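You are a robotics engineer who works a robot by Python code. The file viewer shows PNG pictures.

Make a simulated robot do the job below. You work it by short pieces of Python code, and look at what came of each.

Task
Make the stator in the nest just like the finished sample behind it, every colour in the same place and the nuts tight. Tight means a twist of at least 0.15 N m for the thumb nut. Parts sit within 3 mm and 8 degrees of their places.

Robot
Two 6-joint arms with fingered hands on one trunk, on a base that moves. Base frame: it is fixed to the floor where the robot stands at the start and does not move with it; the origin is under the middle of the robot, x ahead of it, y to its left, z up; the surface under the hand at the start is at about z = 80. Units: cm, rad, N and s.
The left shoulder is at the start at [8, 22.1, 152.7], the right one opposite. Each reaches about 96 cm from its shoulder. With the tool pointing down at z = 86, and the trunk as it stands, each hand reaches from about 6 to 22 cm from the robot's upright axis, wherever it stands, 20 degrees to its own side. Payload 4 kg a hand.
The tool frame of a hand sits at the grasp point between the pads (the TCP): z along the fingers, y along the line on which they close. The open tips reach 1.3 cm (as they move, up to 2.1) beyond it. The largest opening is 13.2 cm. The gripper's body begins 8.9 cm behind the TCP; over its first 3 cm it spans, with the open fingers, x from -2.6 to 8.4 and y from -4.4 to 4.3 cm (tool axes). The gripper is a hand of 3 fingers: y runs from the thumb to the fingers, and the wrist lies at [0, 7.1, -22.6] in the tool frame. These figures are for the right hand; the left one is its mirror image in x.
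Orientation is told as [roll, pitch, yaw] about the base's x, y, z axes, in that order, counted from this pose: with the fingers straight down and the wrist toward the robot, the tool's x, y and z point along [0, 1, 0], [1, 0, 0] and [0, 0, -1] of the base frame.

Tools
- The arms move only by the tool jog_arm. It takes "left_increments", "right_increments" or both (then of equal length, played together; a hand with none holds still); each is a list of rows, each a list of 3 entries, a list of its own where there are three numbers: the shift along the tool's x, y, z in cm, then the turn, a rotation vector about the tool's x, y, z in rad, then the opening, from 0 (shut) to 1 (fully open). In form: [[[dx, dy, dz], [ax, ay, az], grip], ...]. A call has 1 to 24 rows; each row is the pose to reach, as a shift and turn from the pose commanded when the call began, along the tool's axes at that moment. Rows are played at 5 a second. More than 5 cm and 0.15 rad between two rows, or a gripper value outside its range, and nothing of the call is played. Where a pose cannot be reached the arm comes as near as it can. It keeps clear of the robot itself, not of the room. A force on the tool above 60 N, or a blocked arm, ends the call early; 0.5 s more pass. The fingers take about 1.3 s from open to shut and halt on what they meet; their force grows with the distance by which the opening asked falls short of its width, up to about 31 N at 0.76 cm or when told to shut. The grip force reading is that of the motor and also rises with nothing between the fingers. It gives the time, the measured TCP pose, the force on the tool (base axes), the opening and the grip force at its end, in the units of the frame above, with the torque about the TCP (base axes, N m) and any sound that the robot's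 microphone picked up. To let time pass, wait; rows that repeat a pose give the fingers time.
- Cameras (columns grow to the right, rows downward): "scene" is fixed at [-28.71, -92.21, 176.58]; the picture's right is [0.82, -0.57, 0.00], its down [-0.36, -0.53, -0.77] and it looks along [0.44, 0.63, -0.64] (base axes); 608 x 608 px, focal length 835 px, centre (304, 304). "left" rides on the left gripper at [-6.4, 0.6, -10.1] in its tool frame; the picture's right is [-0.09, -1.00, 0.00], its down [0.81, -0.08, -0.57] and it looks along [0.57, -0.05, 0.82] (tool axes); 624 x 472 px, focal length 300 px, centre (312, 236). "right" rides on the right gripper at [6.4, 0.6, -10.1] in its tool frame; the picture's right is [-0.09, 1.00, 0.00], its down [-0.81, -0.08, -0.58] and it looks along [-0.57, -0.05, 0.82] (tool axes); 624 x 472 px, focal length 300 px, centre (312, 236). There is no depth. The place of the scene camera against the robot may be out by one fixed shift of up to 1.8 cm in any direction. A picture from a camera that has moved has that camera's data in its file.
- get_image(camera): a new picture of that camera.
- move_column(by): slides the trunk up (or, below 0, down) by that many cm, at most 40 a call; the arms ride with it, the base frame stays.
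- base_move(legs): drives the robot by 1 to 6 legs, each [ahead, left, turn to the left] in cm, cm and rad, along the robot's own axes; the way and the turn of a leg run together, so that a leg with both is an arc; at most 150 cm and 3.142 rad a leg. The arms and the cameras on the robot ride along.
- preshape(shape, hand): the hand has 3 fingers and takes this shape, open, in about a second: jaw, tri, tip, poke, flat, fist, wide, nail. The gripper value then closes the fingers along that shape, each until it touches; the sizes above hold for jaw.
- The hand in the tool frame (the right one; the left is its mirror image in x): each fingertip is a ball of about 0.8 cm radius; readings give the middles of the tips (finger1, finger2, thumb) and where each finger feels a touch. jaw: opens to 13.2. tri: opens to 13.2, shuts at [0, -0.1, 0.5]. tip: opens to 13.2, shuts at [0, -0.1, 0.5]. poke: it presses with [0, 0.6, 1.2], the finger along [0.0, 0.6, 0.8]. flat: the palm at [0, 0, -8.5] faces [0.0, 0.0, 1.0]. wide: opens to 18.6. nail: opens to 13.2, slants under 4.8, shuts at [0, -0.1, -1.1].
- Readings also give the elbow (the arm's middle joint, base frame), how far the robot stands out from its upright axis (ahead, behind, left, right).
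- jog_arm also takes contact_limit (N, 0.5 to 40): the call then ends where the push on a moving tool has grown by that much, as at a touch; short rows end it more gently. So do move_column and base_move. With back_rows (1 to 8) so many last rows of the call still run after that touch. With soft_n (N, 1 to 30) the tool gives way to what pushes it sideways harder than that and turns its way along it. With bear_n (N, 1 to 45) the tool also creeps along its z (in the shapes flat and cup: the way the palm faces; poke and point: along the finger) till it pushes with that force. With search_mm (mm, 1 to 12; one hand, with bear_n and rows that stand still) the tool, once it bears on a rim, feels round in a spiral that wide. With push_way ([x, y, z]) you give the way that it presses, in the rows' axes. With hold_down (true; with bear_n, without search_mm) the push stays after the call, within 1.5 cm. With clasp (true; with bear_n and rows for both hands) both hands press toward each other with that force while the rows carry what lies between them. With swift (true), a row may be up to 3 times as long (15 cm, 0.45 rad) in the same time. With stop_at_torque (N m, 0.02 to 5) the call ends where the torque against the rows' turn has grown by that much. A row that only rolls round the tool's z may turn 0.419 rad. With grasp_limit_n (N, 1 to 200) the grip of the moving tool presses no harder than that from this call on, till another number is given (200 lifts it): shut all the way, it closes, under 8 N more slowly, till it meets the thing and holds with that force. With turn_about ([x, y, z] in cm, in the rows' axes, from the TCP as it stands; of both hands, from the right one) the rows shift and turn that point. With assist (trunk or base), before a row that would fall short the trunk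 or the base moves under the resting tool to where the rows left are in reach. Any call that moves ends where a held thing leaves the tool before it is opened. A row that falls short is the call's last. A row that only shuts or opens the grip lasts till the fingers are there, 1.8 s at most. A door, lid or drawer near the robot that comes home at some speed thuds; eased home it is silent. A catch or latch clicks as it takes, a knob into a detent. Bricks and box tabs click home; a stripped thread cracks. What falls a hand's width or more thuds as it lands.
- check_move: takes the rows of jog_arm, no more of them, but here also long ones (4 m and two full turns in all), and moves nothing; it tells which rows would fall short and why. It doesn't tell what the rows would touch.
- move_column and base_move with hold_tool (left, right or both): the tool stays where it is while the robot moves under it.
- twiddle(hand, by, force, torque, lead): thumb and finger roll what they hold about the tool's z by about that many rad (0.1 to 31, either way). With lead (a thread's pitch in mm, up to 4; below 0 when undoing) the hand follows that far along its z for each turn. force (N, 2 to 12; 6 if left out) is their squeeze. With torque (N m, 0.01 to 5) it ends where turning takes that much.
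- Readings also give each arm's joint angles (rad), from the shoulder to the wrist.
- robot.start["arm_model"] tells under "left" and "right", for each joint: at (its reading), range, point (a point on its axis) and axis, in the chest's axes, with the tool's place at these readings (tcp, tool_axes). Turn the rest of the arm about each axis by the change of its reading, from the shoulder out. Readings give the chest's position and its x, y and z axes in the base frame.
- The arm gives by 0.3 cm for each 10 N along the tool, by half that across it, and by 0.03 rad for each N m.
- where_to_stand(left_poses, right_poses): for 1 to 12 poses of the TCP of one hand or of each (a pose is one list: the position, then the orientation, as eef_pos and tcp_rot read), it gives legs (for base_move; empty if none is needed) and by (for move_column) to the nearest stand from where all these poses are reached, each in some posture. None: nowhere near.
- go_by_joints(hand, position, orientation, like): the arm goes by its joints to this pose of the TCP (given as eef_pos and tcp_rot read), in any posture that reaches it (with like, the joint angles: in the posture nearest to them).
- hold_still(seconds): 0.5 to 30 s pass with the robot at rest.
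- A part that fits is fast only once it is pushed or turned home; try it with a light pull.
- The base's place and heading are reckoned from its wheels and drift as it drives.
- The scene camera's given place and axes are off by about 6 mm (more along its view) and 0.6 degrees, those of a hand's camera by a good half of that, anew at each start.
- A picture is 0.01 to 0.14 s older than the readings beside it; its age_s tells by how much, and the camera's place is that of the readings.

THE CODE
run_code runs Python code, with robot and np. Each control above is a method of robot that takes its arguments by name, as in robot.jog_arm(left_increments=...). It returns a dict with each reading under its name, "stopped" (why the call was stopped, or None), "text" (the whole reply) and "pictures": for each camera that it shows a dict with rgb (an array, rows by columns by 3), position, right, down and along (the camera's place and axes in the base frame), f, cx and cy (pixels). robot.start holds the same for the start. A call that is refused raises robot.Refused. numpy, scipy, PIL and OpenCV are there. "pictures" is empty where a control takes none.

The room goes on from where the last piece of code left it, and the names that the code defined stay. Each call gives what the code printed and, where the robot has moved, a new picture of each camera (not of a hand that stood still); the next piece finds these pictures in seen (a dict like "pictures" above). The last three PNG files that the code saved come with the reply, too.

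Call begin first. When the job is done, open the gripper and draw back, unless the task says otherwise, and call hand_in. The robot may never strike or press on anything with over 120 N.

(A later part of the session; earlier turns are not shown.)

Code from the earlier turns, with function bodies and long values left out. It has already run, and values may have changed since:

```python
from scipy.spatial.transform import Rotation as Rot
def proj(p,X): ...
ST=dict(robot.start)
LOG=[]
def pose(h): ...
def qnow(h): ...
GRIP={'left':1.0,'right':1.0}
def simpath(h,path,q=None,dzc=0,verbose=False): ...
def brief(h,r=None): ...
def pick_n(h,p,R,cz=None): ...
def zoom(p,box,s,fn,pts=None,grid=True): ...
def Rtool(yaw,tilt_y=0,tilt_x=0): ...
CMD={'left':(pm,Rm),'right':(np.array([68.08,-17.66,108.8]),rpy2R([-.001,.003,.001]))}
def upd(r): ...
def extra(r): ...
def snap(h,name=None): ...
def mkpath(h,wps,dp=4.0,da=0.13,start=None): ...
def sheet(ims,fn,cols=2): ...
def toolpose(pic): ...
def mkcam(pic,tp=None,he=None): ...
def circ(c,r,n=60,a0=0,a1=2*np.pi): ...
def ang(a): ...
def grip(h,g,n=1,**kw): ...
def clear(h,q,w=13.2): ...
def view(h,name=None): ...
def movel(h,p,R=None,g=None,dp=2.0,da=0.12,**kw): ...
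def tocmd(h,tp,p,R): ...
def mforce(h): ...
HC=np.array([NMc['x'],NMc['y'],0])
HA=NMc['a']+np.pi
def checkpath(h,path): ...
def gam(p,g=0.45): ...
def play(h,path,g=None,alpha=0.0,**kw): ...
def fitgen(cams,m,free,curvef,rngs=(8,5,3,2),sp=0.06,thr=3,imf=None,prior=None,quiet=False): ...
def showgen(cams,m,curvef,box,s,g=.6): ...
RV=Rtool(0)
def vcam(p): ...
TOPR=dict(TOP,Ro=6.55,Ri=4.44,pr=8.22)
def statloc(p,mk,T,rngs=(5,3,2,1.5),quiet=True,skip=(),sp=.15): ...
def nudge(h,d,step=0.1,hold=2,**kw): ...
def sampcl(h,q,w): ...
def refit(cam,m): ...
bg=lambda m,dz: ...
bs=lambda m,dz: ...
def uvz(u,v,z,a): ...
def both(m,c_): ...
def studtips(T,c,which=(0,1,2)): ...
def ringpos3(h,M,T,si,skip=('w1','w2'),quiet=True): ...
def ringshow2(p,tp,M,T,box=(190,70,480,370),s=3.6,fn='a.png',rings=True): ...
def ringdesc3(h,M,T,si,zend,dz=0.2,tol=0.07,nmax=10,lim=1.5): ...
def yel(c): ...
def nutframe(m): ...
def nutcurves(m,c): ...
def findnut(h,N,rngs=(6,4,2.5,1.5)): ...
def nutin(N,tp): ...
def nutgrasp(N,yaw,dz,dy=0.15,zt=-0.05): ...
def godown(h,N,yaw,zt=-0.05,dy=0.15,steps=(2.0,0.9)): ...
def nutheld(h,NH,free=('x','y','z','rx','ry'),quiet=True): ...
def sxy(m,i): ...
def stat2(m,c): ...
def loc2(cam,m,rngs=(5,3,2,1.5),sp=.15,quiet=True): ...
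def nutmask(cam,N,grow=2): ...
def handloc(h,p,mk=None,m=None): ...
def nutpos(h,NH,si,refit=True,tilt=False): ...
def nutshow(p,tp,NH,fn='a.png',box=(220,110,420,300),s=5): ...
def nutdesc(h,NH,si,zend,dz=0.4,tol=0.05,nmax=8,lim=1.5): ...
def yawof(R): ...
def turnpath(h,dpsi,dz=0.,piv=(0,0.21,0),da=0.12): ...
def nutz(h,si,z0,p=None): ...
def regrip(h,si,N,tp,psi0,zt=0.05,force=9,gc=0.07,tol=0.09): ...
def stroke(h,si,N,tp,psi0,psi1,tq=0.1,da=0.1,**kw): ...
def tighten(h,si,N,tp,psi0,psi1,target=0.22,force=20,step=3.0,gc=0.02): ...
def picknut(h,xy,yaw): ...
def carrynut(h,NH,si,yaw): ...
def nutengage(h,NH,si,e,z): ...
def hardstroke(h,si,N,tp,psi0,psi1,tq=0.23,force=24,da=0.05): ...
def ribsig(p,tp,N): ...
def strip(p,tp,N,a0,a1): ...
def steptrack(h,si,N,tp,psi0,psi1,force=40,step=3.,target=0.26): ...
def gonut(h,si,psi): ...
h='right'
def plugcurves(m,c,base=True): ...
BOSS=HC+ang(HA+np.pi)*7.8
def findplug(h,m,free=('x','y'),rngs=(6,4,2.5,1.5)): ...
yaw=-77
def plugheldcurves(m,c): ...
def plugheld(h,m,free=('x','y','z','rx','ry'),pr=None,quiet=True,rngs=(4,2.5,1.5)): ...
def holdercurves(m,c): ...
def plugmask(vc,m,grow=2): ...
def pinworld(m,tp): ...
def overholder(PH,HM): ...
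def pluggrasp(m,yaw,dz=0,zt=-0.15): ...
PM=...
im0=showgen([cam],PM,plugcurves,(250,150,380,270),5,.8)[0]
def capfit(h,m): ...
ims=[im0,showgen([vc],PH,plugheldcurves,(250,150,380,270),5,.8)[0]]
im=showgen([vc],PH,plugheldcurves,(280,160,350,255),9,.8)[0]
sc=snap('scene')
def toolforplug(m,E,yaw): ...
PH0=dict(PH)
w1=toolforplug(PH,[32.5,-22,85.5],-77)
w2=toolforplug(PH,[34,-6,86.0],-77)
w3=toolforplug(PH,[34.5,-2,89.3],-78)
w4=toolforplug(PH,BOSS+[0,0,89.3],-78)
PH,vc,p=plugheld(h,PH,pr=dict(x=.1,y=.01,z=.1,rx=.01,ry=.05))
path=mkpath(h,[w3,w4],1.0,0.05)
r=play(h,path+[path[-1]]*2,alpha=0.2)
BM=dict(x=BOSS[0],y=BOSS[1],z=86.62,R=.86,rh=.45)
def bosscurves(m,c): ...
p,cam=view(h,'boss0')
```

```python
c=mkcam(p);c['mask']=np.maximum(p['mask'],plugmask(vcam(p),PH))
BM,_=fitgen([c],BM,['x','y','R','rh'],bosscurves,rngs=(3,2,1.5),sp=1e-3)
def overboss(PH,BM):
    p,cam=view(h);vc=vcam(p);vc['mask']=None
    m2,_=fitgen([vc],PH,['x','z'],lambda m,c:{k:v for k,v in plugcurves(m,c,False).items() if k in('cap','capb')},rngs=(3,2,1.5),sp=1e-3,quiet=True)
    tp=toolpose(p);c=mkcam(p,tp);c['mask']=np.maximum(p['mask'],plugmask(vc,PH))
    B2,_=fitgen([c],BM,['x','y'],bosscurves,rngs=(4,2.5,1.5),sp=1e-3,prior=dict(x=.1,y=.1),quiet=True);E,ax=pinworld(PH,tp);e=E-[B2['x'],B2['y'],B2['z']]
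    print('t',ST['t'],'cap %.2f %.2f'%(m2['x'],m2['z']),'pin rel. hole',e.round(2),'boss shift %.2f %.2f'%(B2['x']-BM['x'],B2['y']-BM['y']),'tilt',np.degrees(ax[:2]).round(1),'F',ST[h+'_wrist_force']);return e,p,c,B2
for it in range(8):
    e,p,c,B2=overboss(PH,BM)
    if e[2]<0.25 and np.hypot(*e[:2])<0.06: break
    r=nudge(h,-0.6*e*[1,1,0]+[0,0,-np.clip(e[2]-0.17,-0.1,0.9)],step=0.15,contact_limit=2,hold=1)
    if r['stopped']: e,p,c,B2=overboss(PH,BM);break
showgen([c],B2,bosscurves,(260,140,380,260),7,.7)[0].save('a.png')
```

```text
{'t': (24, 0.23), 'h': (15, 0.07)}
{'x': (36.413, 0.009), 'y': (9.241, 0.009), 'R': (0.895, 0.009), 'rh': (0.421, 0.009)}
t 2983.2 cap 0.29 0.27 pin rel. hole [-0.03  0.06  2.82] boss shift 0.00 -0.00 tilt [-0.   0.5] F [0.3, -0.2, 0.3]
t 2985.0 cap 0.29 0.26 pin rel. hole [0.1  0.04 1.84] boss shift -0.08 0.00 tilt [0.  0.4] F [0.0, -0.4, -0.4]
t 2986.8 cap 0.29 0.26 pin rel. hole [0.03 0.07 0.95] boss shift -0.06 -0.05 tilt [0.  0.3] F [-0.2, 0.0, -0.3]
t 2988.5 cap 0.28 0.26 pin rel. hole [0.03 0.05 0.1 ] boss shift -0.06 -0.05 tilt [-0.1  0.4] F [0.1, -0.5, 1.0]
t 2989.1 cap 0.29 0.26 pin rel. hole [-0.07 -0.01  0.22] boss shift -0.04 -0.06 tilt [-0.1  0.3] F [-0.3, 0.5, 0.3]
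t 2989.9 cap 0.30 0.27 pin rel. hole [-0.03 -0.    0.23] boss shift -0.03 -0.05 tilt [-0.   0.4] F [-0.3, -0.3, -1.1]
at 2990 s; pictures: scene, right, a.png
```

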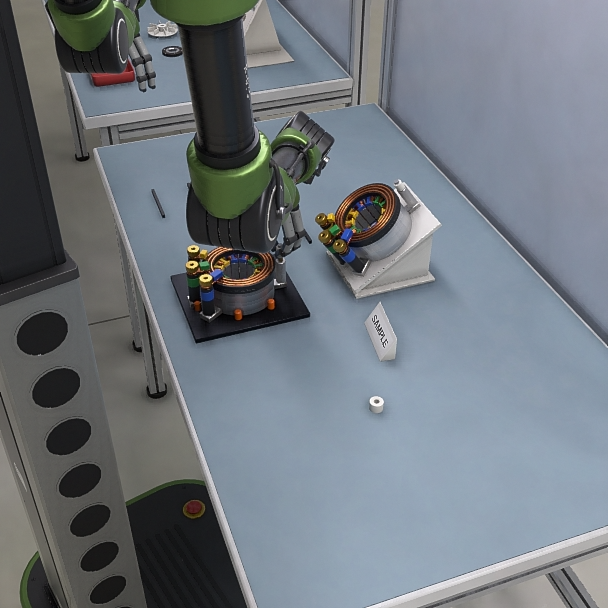

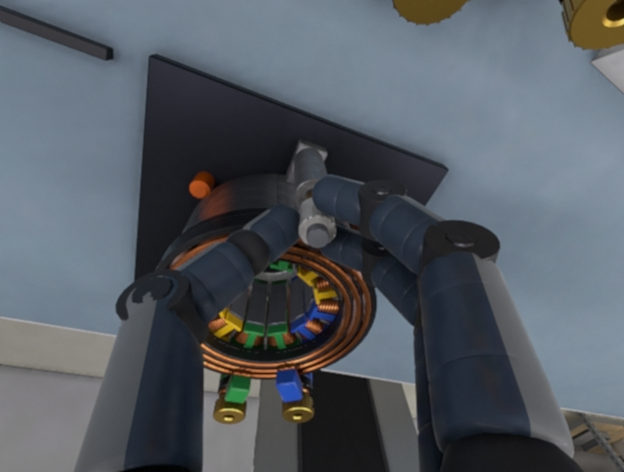

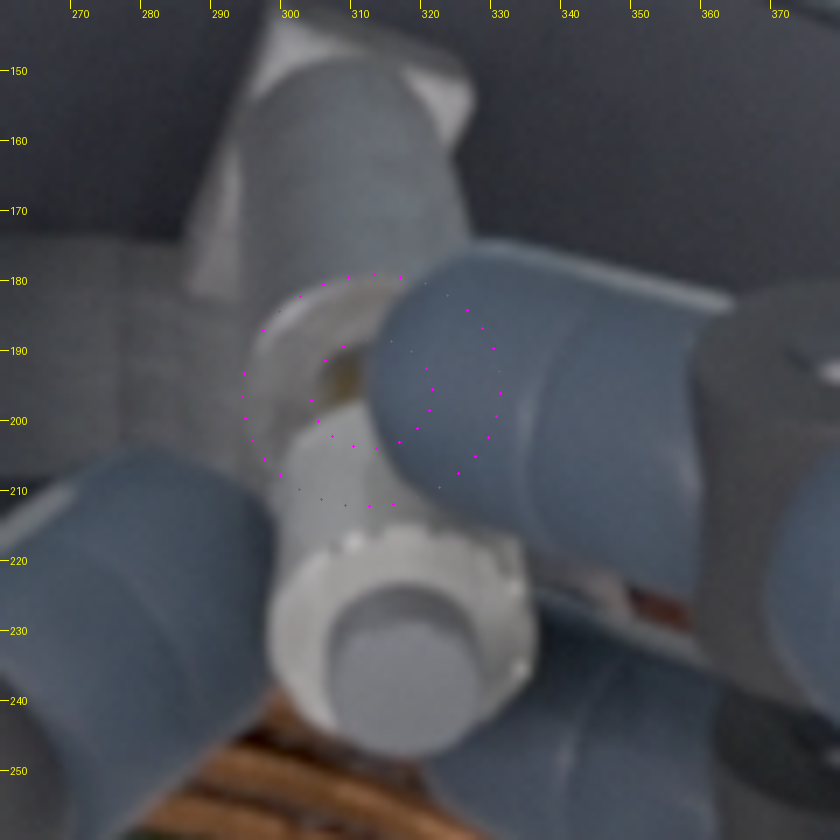

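```python
r=nudge(h,-0.4*e*[1,1,0]+[0,0,-0.5],step=0.04,contact_limit=2,hold=1);e,p,c,B2=overboss(PH,BM);print(r.get(h+'_touch'))
if not r['stopped']:
    r=nudge(h,-0.3*e*[1,1,0]+[0,0,-0.4],step=0.04,contact_limit=2,hold=1);e,p,c,B2=overboss(PH,BM);print(r.get(h+'_touch'))
showgen([c],B2,bosscurves,(260,140,380,260),7,.7)[0].save('a.png')
```

```text
>> ["stopped in row 8 (right hand): the force on the tool changed by as much as was asked; the commanded pose now lies on the row's line, as far along as the tool got"]
  stop/dev: stopped in row 8 (right hand): the force on the tool changed by as much as was asked; the commanded pose now lies on the row's line, as far along as the tool got [ 0.008 -0.097  0.275 -0.081  0.031  0.014]
t 2991.9 cap 0.35 0.24 pin rel. hole [ 0.01 -0.1  -0.03] boss shift -0.01 -0.02 tilt [0.  0.4] F [-0.3, 0.4, 0.6]
[[0.59, 0.66, 0.51], [-0.55, 0.79, 0.34], [-0.01, -0.3, 0.42]]
at 2992 s; pictures: scene, a.png
```

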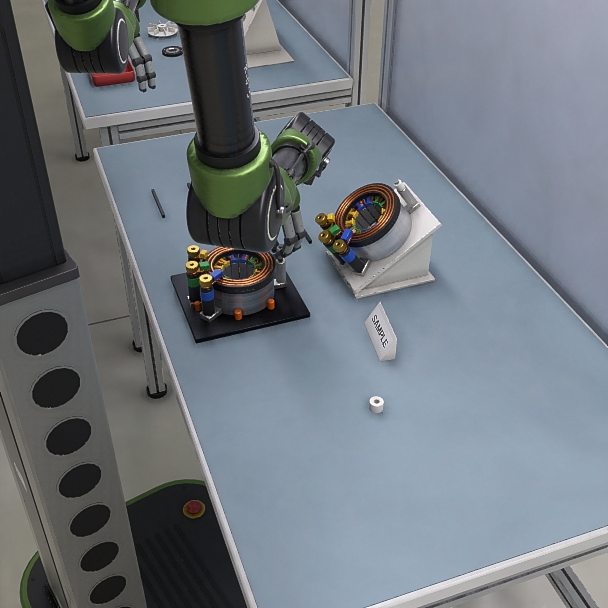

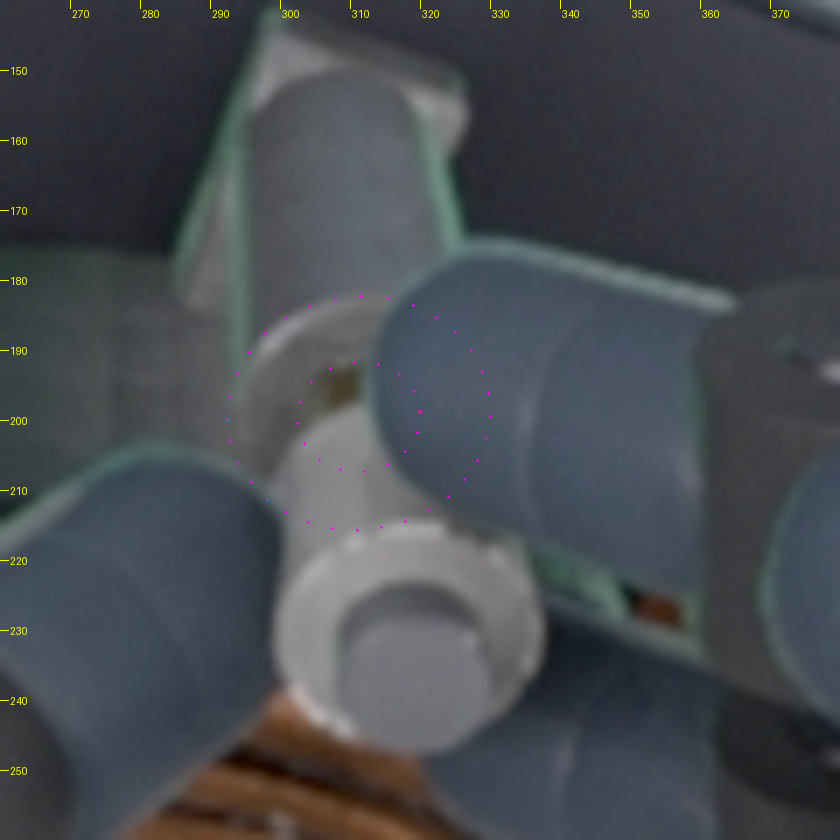

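```python
r=nudge(h,np.array([0,0.08,-0.03]),step=0.04,hold=2);e,p,c,B2=overboss(PH,BM)
for it in range(3):
    r=nudge(h,-0.3*e*[1,1,0]+[0,0,-min(0.3,e[2]+0.6)],step=0.03,contact_limit=2.5,hold=1);e,p,c,B2=overboss(PH,BM);print(r.get(h+'_touch'))
    if r['stopped'] or e[2]<-0.5: break
showgen([c],B2,bosscurves,(260,140,380,260),7,.7)[0].save('a.png')
```

```text
t 2993.0 cap 0.35 0.26 pin rel. hole [-0.03 -0.12 -0.06] boss shift 0.00 0.04 tilt [0.  0.4] F [-0.1, 0.3, 0.0]
t 2995.9 cap 0.34 0.26 pin rel. hole [-0.01 -0.03 -0.34] boss shift 0.04 -0.02 tilt [-0.   0.4] F [-0.3, 0.2, 0.1]
[[0.59, 0.7, 0.48], [-0.57, 0.78, 0.41], [0.03, -0.33, 0.49]]
t 2998.8 cap 0.28 0.21 pin rel. hole [ 0.05  0.05 -0.57] boss shift -0.01 -0.06 tilt [-0.   0.4] F [-1.1, 0.1, -0.3]
[[0.6, 0.72, 0.43], [-0.59, 0.69, 0.44], [-0.01, -0.56, 0.46]]
at 2999 s; pictures: scene, right, a.png
```

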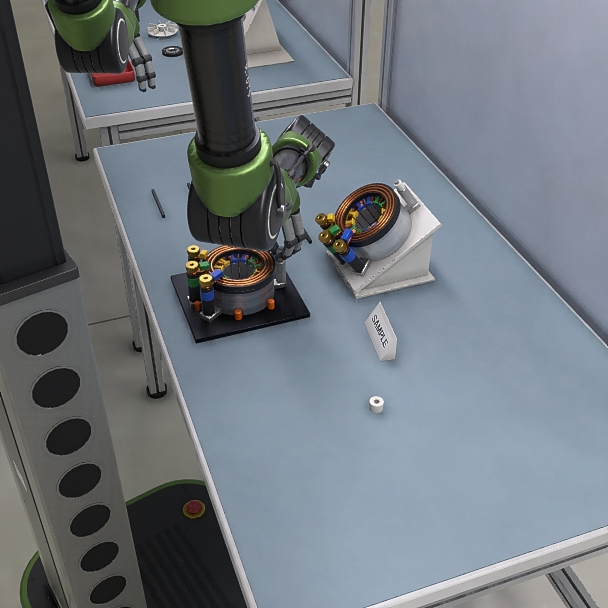

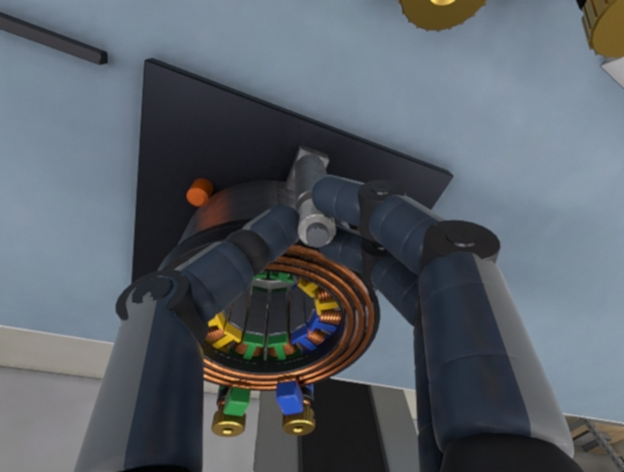

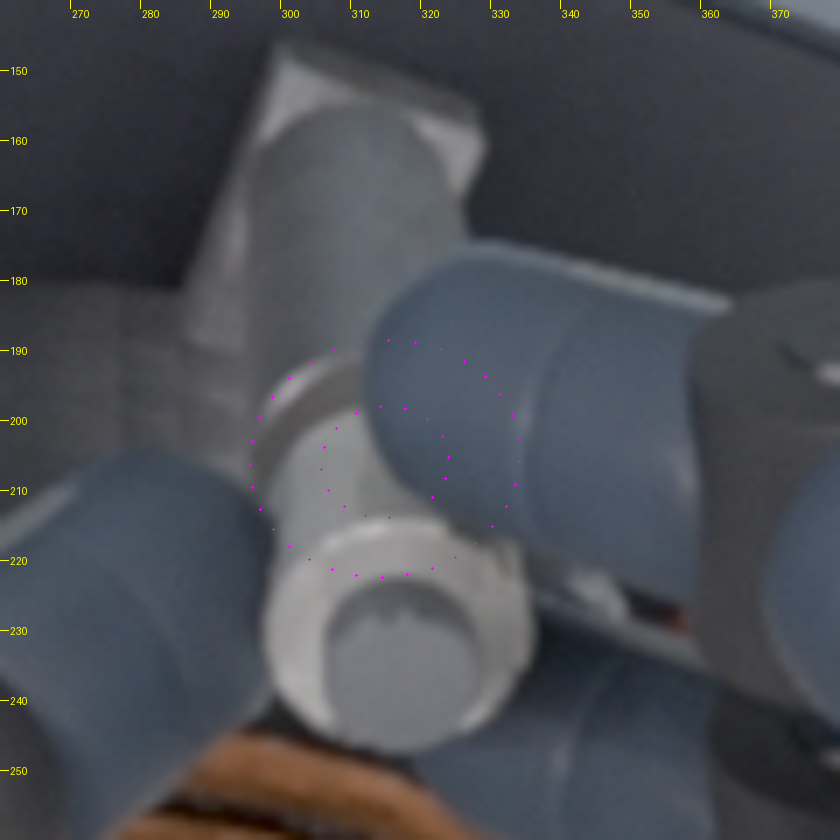

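```python
r=nudge(h,np.array([0,-0.02,-0.3]),step=0.03,contact_limit=2.0,hold=0);e,p,c,B2=overboss(PH,BM);print(r.get(h+'_touch'))
r=grip(h,0.095,n=2);print(ST[h+'_wrist_force'],r.get(h+'_touch'),ST[h+'_fingertips'])
r=nudge(h,np.array([0,0,0.6]),step=0.1,contact_limit=4);print(ST[h+'_wrist_force'],r.get(h+'_touch'))
r=grip(h,0.16);r=nudge(h,np.array([0,0,2.6]),step=0.4)
PW=dict(PH,x=BM['x']-0.03,y=BM['y']-0.03,z=86.62+1.62+0.2,rx=0.,ry=0.)
def seated(m,c):
    cv=plugcurves(m,c,False);X,T=circ([m['x'],m['y'],86.62],BM['R'],32);N=np.c_[T[:,1],-T[:,0],T[:,2]];d=c['position']-X;d/=np.linalg.norm(d,axis=1)[:,None];cv['boss']=(X,T,None,(d*N).sum(1)>-.05);return cv
p,cam=view(h,'plug1');PW,cs=fitgen([cam],PW,['x','y','z'],seated,rngs=(6,4,2.5,1.5),sp=1e-3)
showgen([cam],PW,seated,(260,130,380,250),7,.7)[0].save('a.png')
```

```text
t 3001.2 cap 0.28 0.21 pin rel. hole [ 0.04 -0.   -0.86] boss shift -0.01 -0.03 tilt [-0.   0.4] F [-0.5, -0.4, 0.8]
[[0.53, 0.68, 0.44], [-0.71, 0.7, 0.43], [0.04, -0.48, 0.42]]
[-0.2, -0.8, -0.2] None [[1.15, 1.14, 0.5], [-1.2, 1.33, 0.35], [0.01, -1.44, 0.41]]
[0.1, 0.7, -0.1] None
{'cap': (13, 0.4), 'capb': (5, 0.14), 'top': (18, 0.32), 'boss': (14, 0.07)}
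{'x': (36.423, 0.011), 'y': (9.12, 0.008), 'z': (88.317, 0.026)}
at 3007 s; pictures: scene, right, a.png
```

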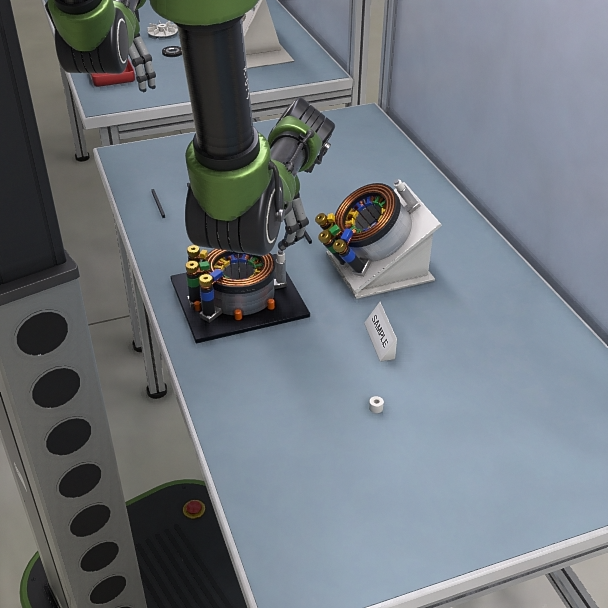

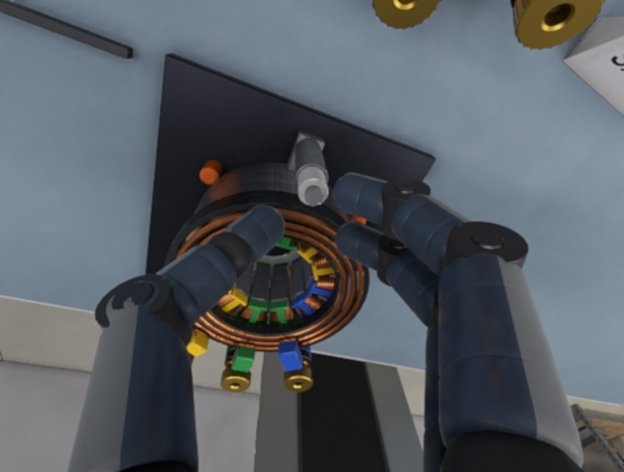

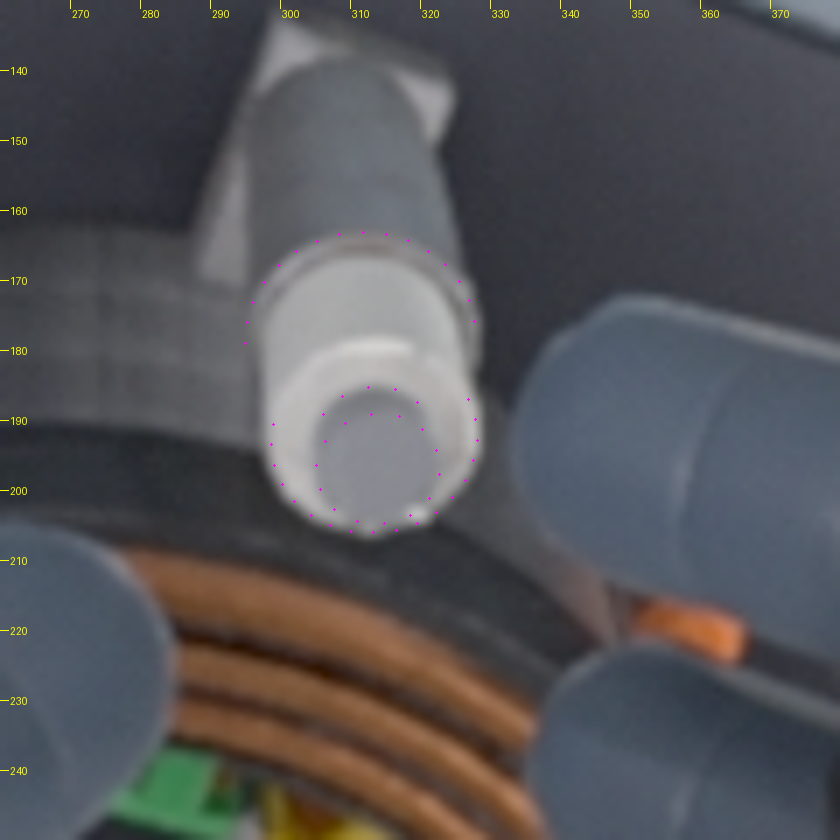

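```python
r=movel(h,CMD[h][0]+[-1.5,0,3.0],Rtool(-78),dp=1.0);print(clear(h,qnow(h),13.2))
r=upd(robot.preshape(shape='poke',hand=h));GRIP[h]=1.0;print(extra(r),ST[h+'_fingertips'],ST[h+'_grip_width'])
p,cam=view(h,'poke0');zoom(gam(p,.7),(150,90,480,370),3,'a.png')
```

```text
{'table': np.float64(13.26478936867673), 'wall': np.float64(39.70994475731231), 'sample': np.float64(3.765334661592782), 'nest': np.float64(3.9671917076448877), 'body': np.float64(11.458133503840859)}
[] [[1.22, 1.27, -2.09], [-1.16, 1.26, -2.09], [0.02, 2.56, -1.2]] 0.0
at 3010 s; pictures: scene, right, a.png
```

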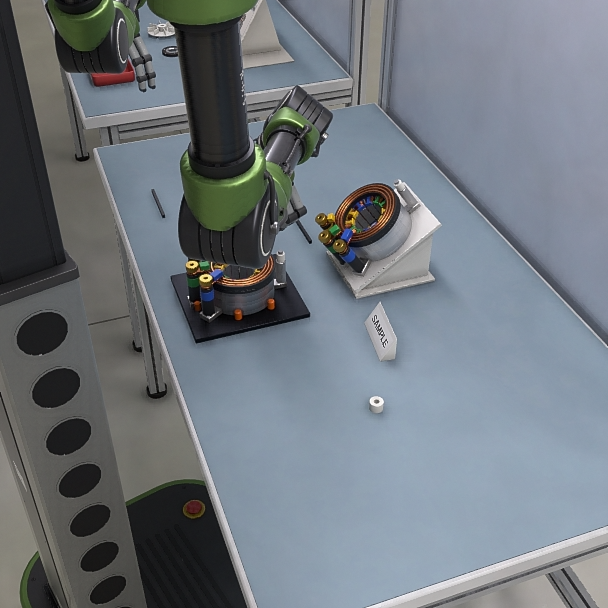

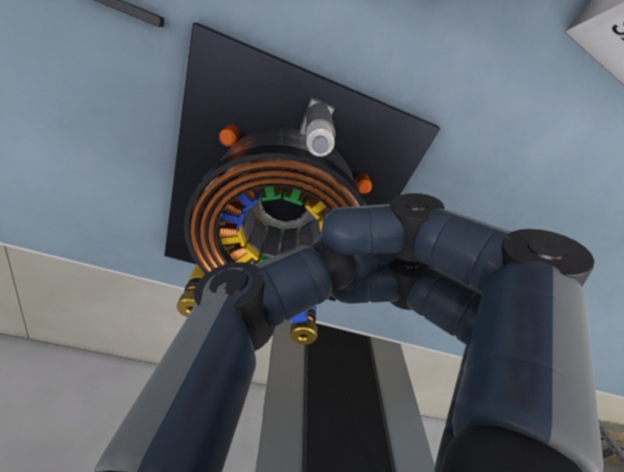

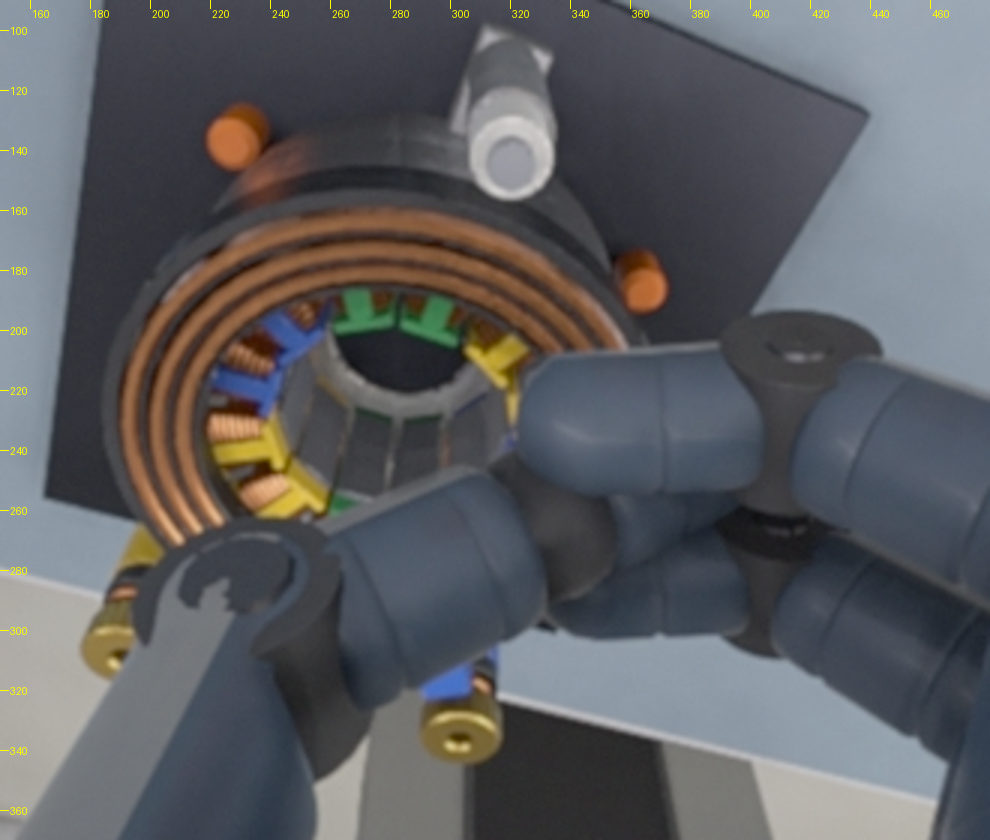

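```python
r=upd(robot.hold_still(seconds=1.5));print(ST[h+'_fingertips'],ST[h+'_grip_width'],ST[h+'_grip_force'],r.get(h+'_touch'),ST[h+'_shape'],extra(r))
p,cam=view(h,'poke1');zoom(gam(p,.7),(150,90,480,370),3,'a.png')
```

```text
[[1.22, 1.27, -2.09], [-1.21, 1.45, -2.11], [0.03, 2.55, -1.33]] 0.0 0.0 None poke []
at 3012 s; pictures: scene, a.png
```

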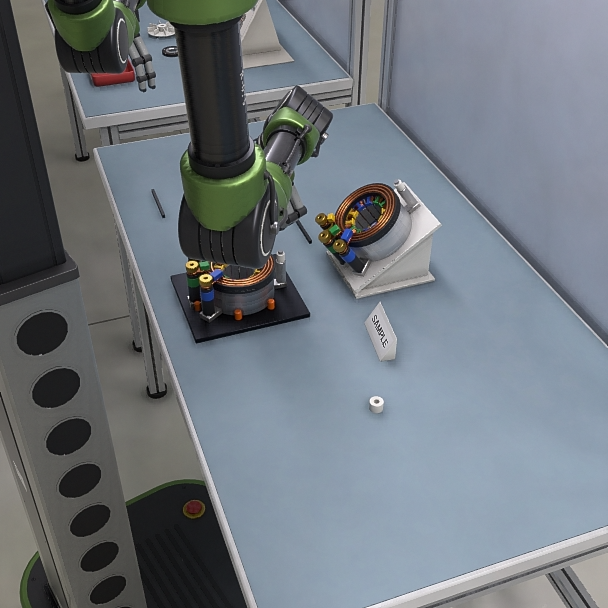

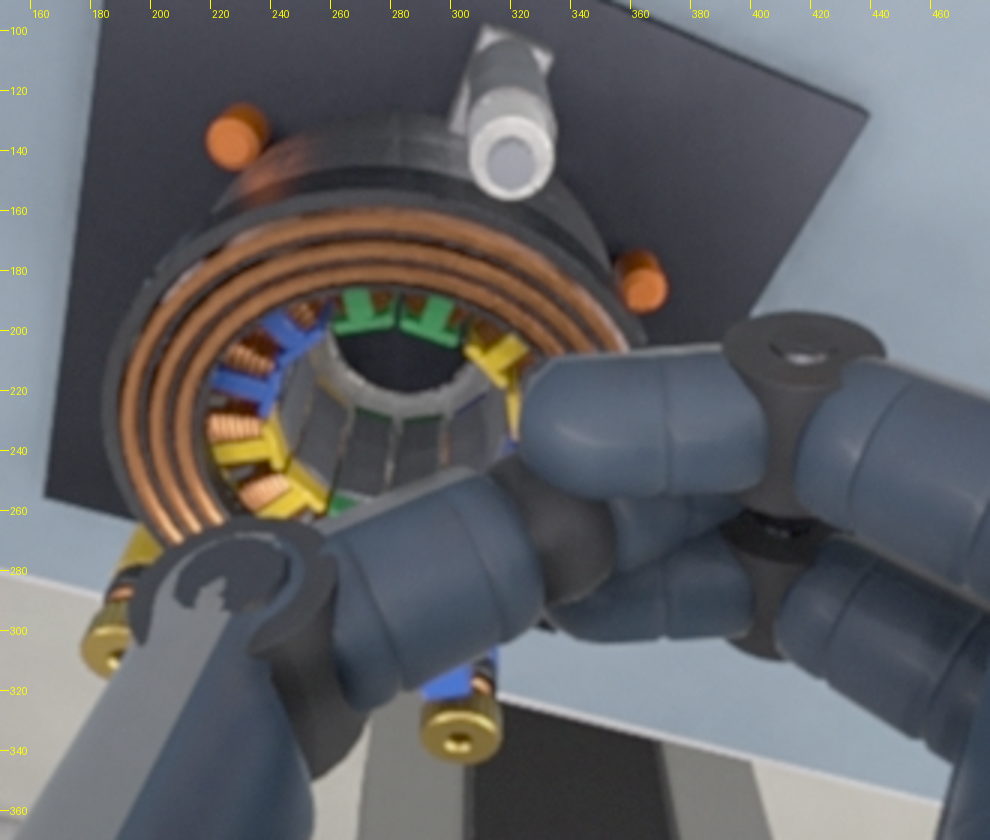

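```python
r=grip(h,0.0,n=3,grasp_limit_n=200);print(ST[h+'_fingertips'],ST[h+'_grip_width'],ST[h+'_grip_force'],r.get(h+'_touch'),extra(r))
p,cam=view(h,'poke2');zoom(gam(p,.7),(150,90,480,370),3,'a.png')
```

```text
[[1.22, 1.27, -2.09], [-1.21, 1.45, -2.11], [0.03, 2.55, -1.33]] 0.0 0.1 None []
at 3012 s; pictures: scene, a.png
```

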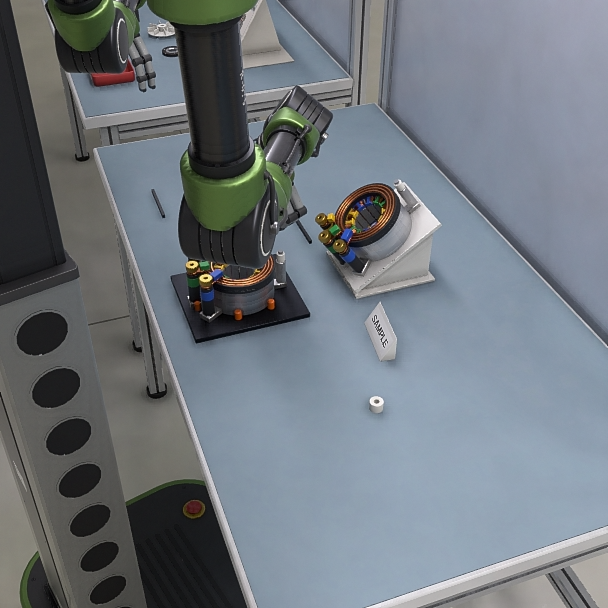

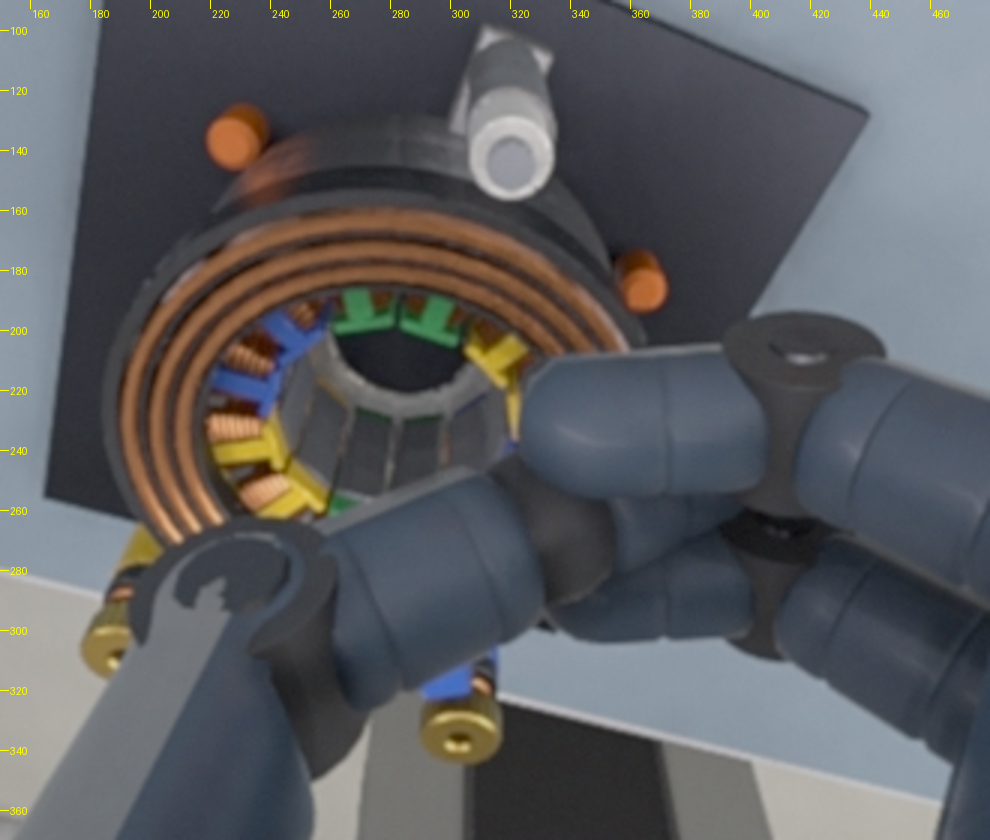

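```python
r=upd(robot.preshape(shape='jaw',hand=h));GRIP[h]=1.0;print(extra(r),ST[h+'_fingertips'],ST[h+'_grip_width'])
r=grip(h,0.3,n=2);print(ST[h+'_fingertips'],ST[h+'_grip_width'])
p,cam=view(h);PW,cs=fitgen([cam],PW,['x','y'],seated,rngs=(6,4,2.5,1.5),sp=1e-3)
showgen([cam],PW,seated,(200,90,440,300),4,.7)[0].save('a.png')
```

```text
[] [[1.16, 7.06, 0.62], [-1.2, 6.95, 0.63], [0.01, -6.79, 0.69]] 13.06
[[1.24, 2.65, 0.49], [-1.14, 2.67, 0.45], [-0.02, -2.91, 0.39]] 4.07
{'cap': (14, 0.32), 'capb': (5, 0.51), 'top': (20, 0.28), 'boss': (15, 0.4)}
{'x': (36.452, 0.008), 'y': (9.161, 0.009)}
at 3015 s; pictures: scene, right, a.png
```

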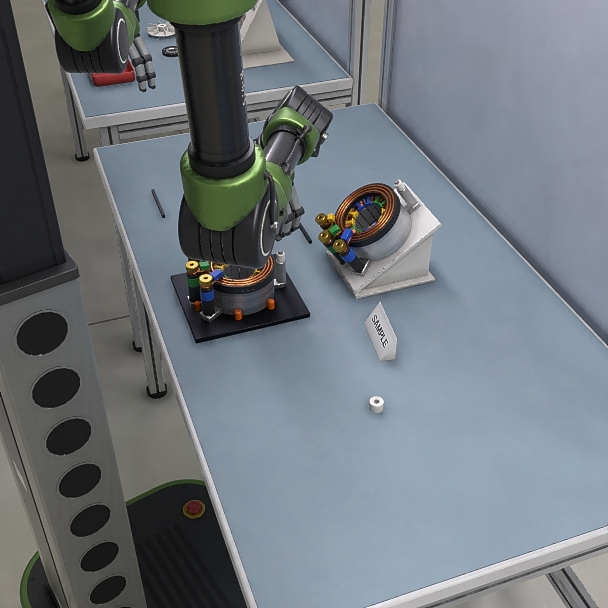

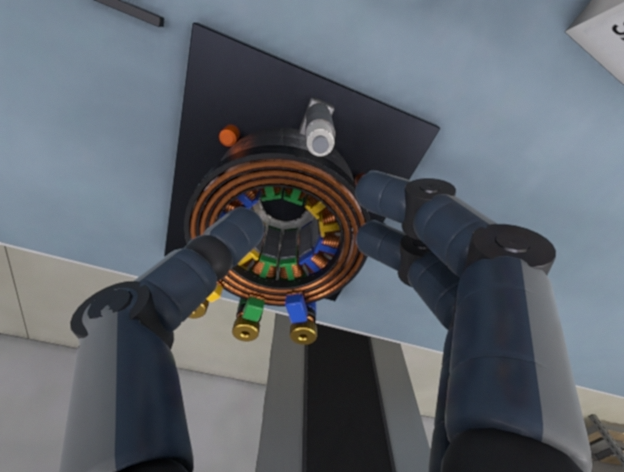

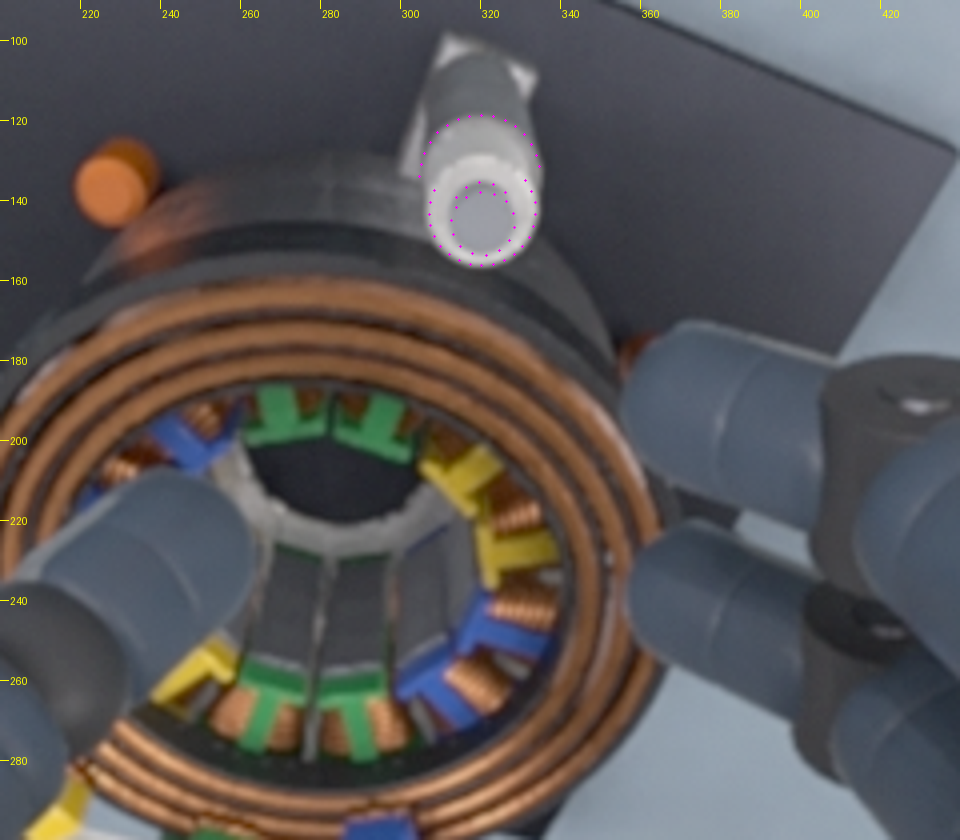

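```python
R=Rtool(-78);TH=np.array([-0.01,-2.89,0.39])
def thumbpose(m,dz): return np.array([m['x'],m['y'],m['z']+m['h3']+0.8+dz])-R@TH,R
for dz in(2.5,1.2,0.6,0.5):
    p,cam=view(h);PW,_=fitgen([cam],PW,['x','y'],seated,rngs=(5,3,2,1.5),sp=1e-3,prior=dict(x=.1,y=.1),quiet=True);tp=toolpose(p);print((tp[0]+tp[1]@TH-[PW['x'],PW['y'],PW['z']+PW['h3']+.8]).round(2))
    pc,Rc=tocmd(h,tp,*thumbpose(PW,dz));r=movel(h,pc,Rc,dp=0.5,contact_limit=3);assert not r['stopped']
p,cam=view(h);im0=showgen([cam],PW,seated,(200,130,320,260),5,.7)[0]
r=nudge(h,np.array([0,0,-0.7]),step=0.05,contact_limit=2,hold=0);log=[]
for k in range(14):
    r=nudge(h,np.array([0,0,-0.07]),step=0.07,hold=1,contact_limit=12);F=ST[h+'_wrist_force'];print('cmd %.2f tcp %.2f'%(CMD[h][0][2],pose(h)[0][2]),F,ST[h+'_fingertips'][2],r.get(h+'_touch'))
    if F[2]>14 or r['stopped']: break
p,cam=view(h);sheet([im0,showgen([cam],PW,seated,(200,130,320,260),5,.7)[0]],'a.png')
```

```text
[-2.15  3.23  4.6 ]
[ 0.2  -0.18  2.38]
[-0.04  0.05  1.27]
[-0.06  0.16  0.6 ]
  >> ['heard: snap', "stopped in row 10 (right hand): the force on the tool changed by as much as was asked; the commanded pose now lies on the row's line, as far along as the tool got"]
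  stop/dev: stopped in row 10 (right hand): the force on the tool changed by as much as was asked; the commanded pose now lies on the row's line, as far along as the tool got [ 0.148  0.03   0.529 -0.119 -0.188  0.233]
cmd 90.09 tcp 90.12 [0.4, -0.6, 2.5] [0.07, -2.84, 0.39] [None, None, [-0.08, -3.1, 1.42]]
cmd 90.02 tcp 90.11 [0.5, -1.3, 2.9] [0.07, -2.84, 0.39] [None, None, [-0.06, -3.14, 1.39]]
cmd 89.95 tcp 90.11 [1.8, -1.3, 4.0] [0.04, -2.9, 0.43] [None, None, [-0.15, -3.13, 1.42]]
cmd 89.88 tcp 90.17 [0.3, -1.5, 6.1] [0.08, -2.79, 0.44] [None, None, [-0.13, -3.11, 1.43]]
cmd 89.81 tcp 90.16 [-0.8, -2.8, 8.9] [0.08, -2.79, 0.44] [None, None, [-0.09, -3.09, 1.33]]
cmd 89.74 tcp 90.15 [-0.8, -2.5, 8.4] [0.08, -2.79, 0.44] [None, None, [0.0, -2.95, 1.41]]
cmd 89.67 tcp 90.13 [-2.5, -3.0, 11.7] [0.08, -2.79, 0.44] [None, None, [-0.1, -3.16, 1.51]]
cmd 89.60 tcp 90.18 [-2.7, -4.1, 12.7] [0.08, -2.79, 0.44] [None, None, [-0.11, -3.09, 1.57]]
cmd 89.53 tcp 90.12 [-2.9, -4.6, 15.2] [0.08, -2.79, 0.44] [None, None, [-0.08, -3.09, 1.38]]
at 3029 s; pictures: scene, right, a.png
```

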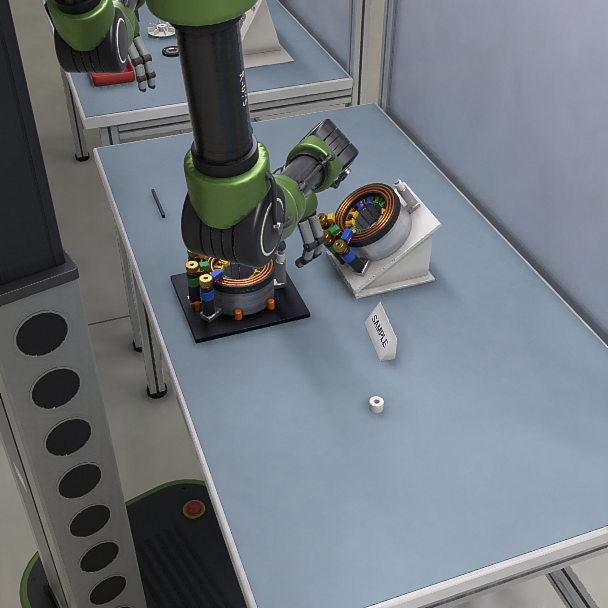

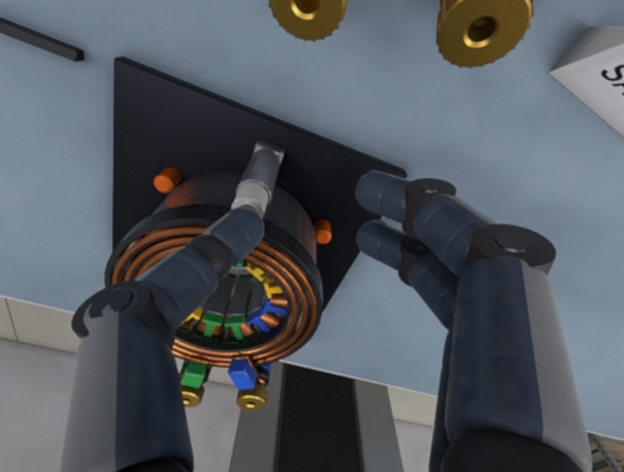

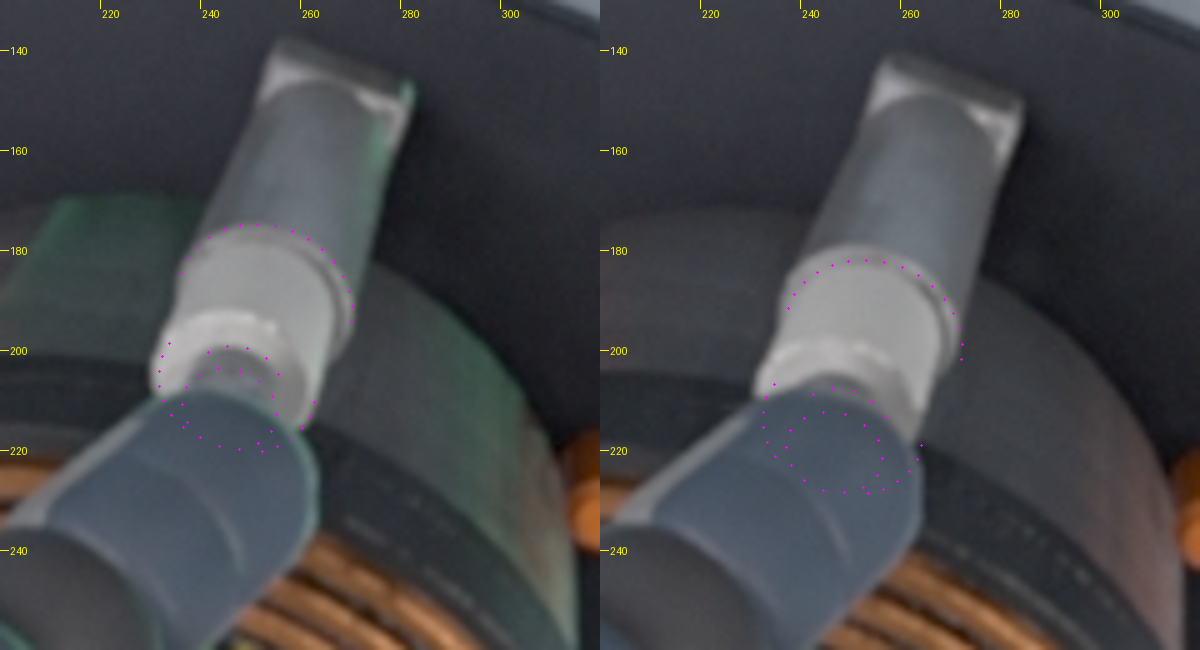

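```python
r=nudge(h,np.array([0,0,1.0]),step=0.2,hold=0);r=nudge(h,np.array([-1,0,3.0]),step=0.6)
for L in LOG:
    for l in L.get('text','').split('\n'):
        if 'heard' in l or 'sound' in l: print(L['t'],l,L.get('left_eef_pos'),L.get('right_eef_pos'))
p,cam=view(h,'plug2');PW,cs=fitgen([cam],PW,['x','y','z'],seated,rngs=(6,4,2.5,1.5),sp=1e-3)
showgen([cam],PW,seated,(200,90,340,220),6,.7)[0].save('a.png')
```

```text
256.6 heard: thud [29.96, 35.75, 95.75] [67.98, -17.76, 108.85]
3023.1 heard: snap [35.96, 68.1, 100.04] [37.1, 6.2, 90.16]
{'cap': (13, 0.38), 'capb': (5, 0.26), 'top': (18, 0.35), 'boss': (15, 0.28)}
{'x': (36.397, 0.014), 'y': (9.212, 0.011), 'z': (88.363, 0.039)}
at 3032 s; pictures: scene, right, a.png
```

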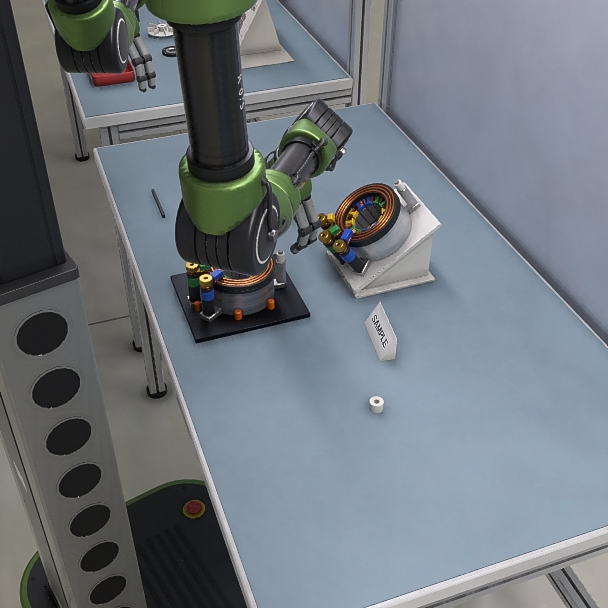

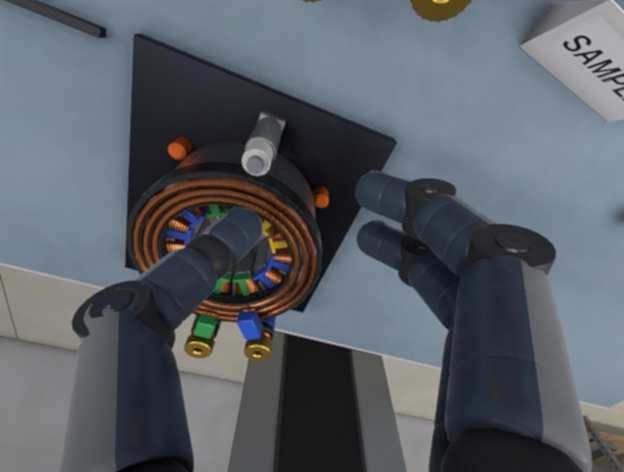

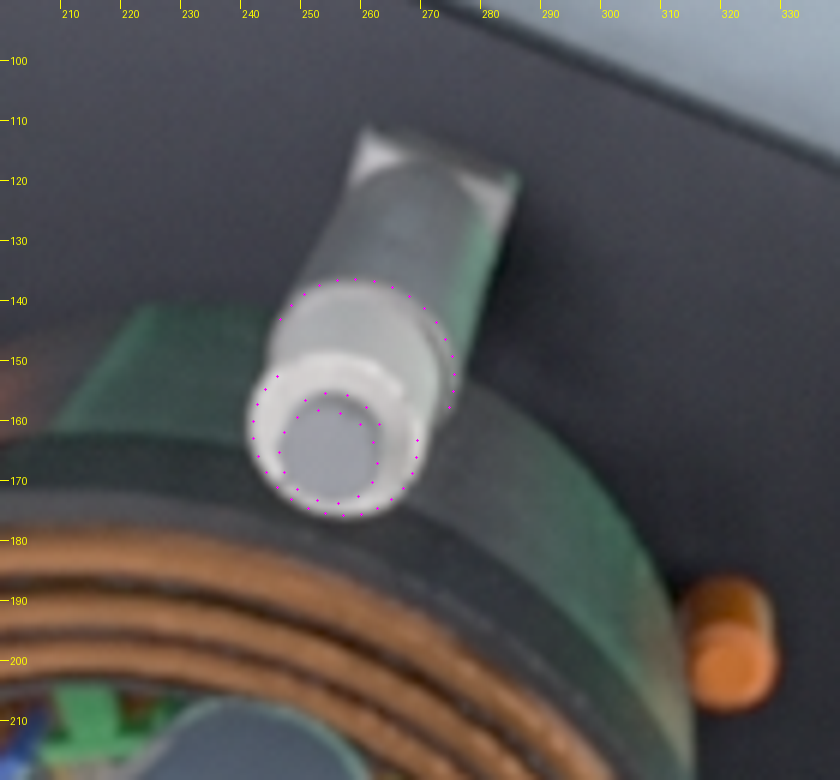

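```python
ev=[]
for L in LOG:
    for hh in('left','right'):
        if hh+'_eef_pos' not in L: continue
        P_=np.array(L[hh+'_eef_pos']);F=L[hh+'_wrist_force']
        if np.hypot(*(P_[:2]-HC[:2]))<9 and P_[2]<95 and F[2]>2.0 and L['t']<1400: ev.append((L['t'],hh[0],round(float(np.hypot(*(P_[:2]-HC[:2]))),1),round(float((np.degrees(np.arctan2(*(P_[:2]-HC[:2])[::-1])-HA))%360)),P_[2],F[2],L[hh+'_grip_width']))
for e_ in ev: print(e_)
```

```text
(1233.3, 'r', 5.9, 327, np.float64(89.39), 2.7, 1.23)
at 3032 s; pictures: none, as the robot has not moved
```

```python
r=movel(h,CMD[h][0]+[-3,0,1.5],dp=1.0);grip(h,1.0,n=2);print(ST[h+'_fingertips'])
CR=HC+[TOPR['cx'],TOPR['cy'],0];dv=ang(HA-np.pi/2);psi=np.degrees(HA+np.pi/2)-360;print(psi,dv)
R=Rtool(psi);TH=np.array(ST[h+'_fingertips'][2])
def thumbat(r_,z): return CR+dv*r_+[0,0,z]-R@TH
P=thumbat(6.2,91.5);q=pick_n(h,P,R);print(P,q,clear(h,q),clear(h,pick_n(h,thumbat(3.4,87.1),R)))
path=mkpath(h,[(P+[0,0,2],R),(P,R)],1.0,0.1);assert simpath(h,path)[0];r=play(h,path+[path[-1]],alpha=0.3)
p,cam=view(h,'press0');tp=statloc(p,p['mask'],TOPR,skip=('w1','w2'));print(tp[0]-toolpose(p)[0]);c=mkcam(p,tp)
pts=[proj(c,np.array([CR+dv*r_+[0,0,z]])) for r_,z in((6.45,87.77),(3.6,86.2),(3.0,86.2),(4.2,86.2))]
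zoom(gam(p,.7),(90,80,370,320),4,'a.png',pts=pts)
```

```text
[[1.18, 7.41, 0.61], [-1.15, 7.35, 0.47], [0.04, -7.48, 0.43]]
-104.52311573256026 [0.251 0.968 0.   ]
[28.549 10.04  91.93 ] [-0.939 -0.156  1.651  0.327 -0.861  2.625] {'table': np.float64(10.528290050139418), 'wall': np.float64(45.79717511087502), 'sample': np.float64(10.121331786678276), 'nest': np.float64(1.2285871561448887), 'body': np.float64(11.223184179841784)} {'table': np.float64(6.12856850508183), 'wall': np.float64(45.798201312143256), 'sample': np.float64(7.148403260107826), 'nest': np.float64(-3.1711214902910654), 'body': np.float64(11.43737964610904)}
[0.078 0.155 0.115]
at 3036 s; pictures: scene, right, a.png
```

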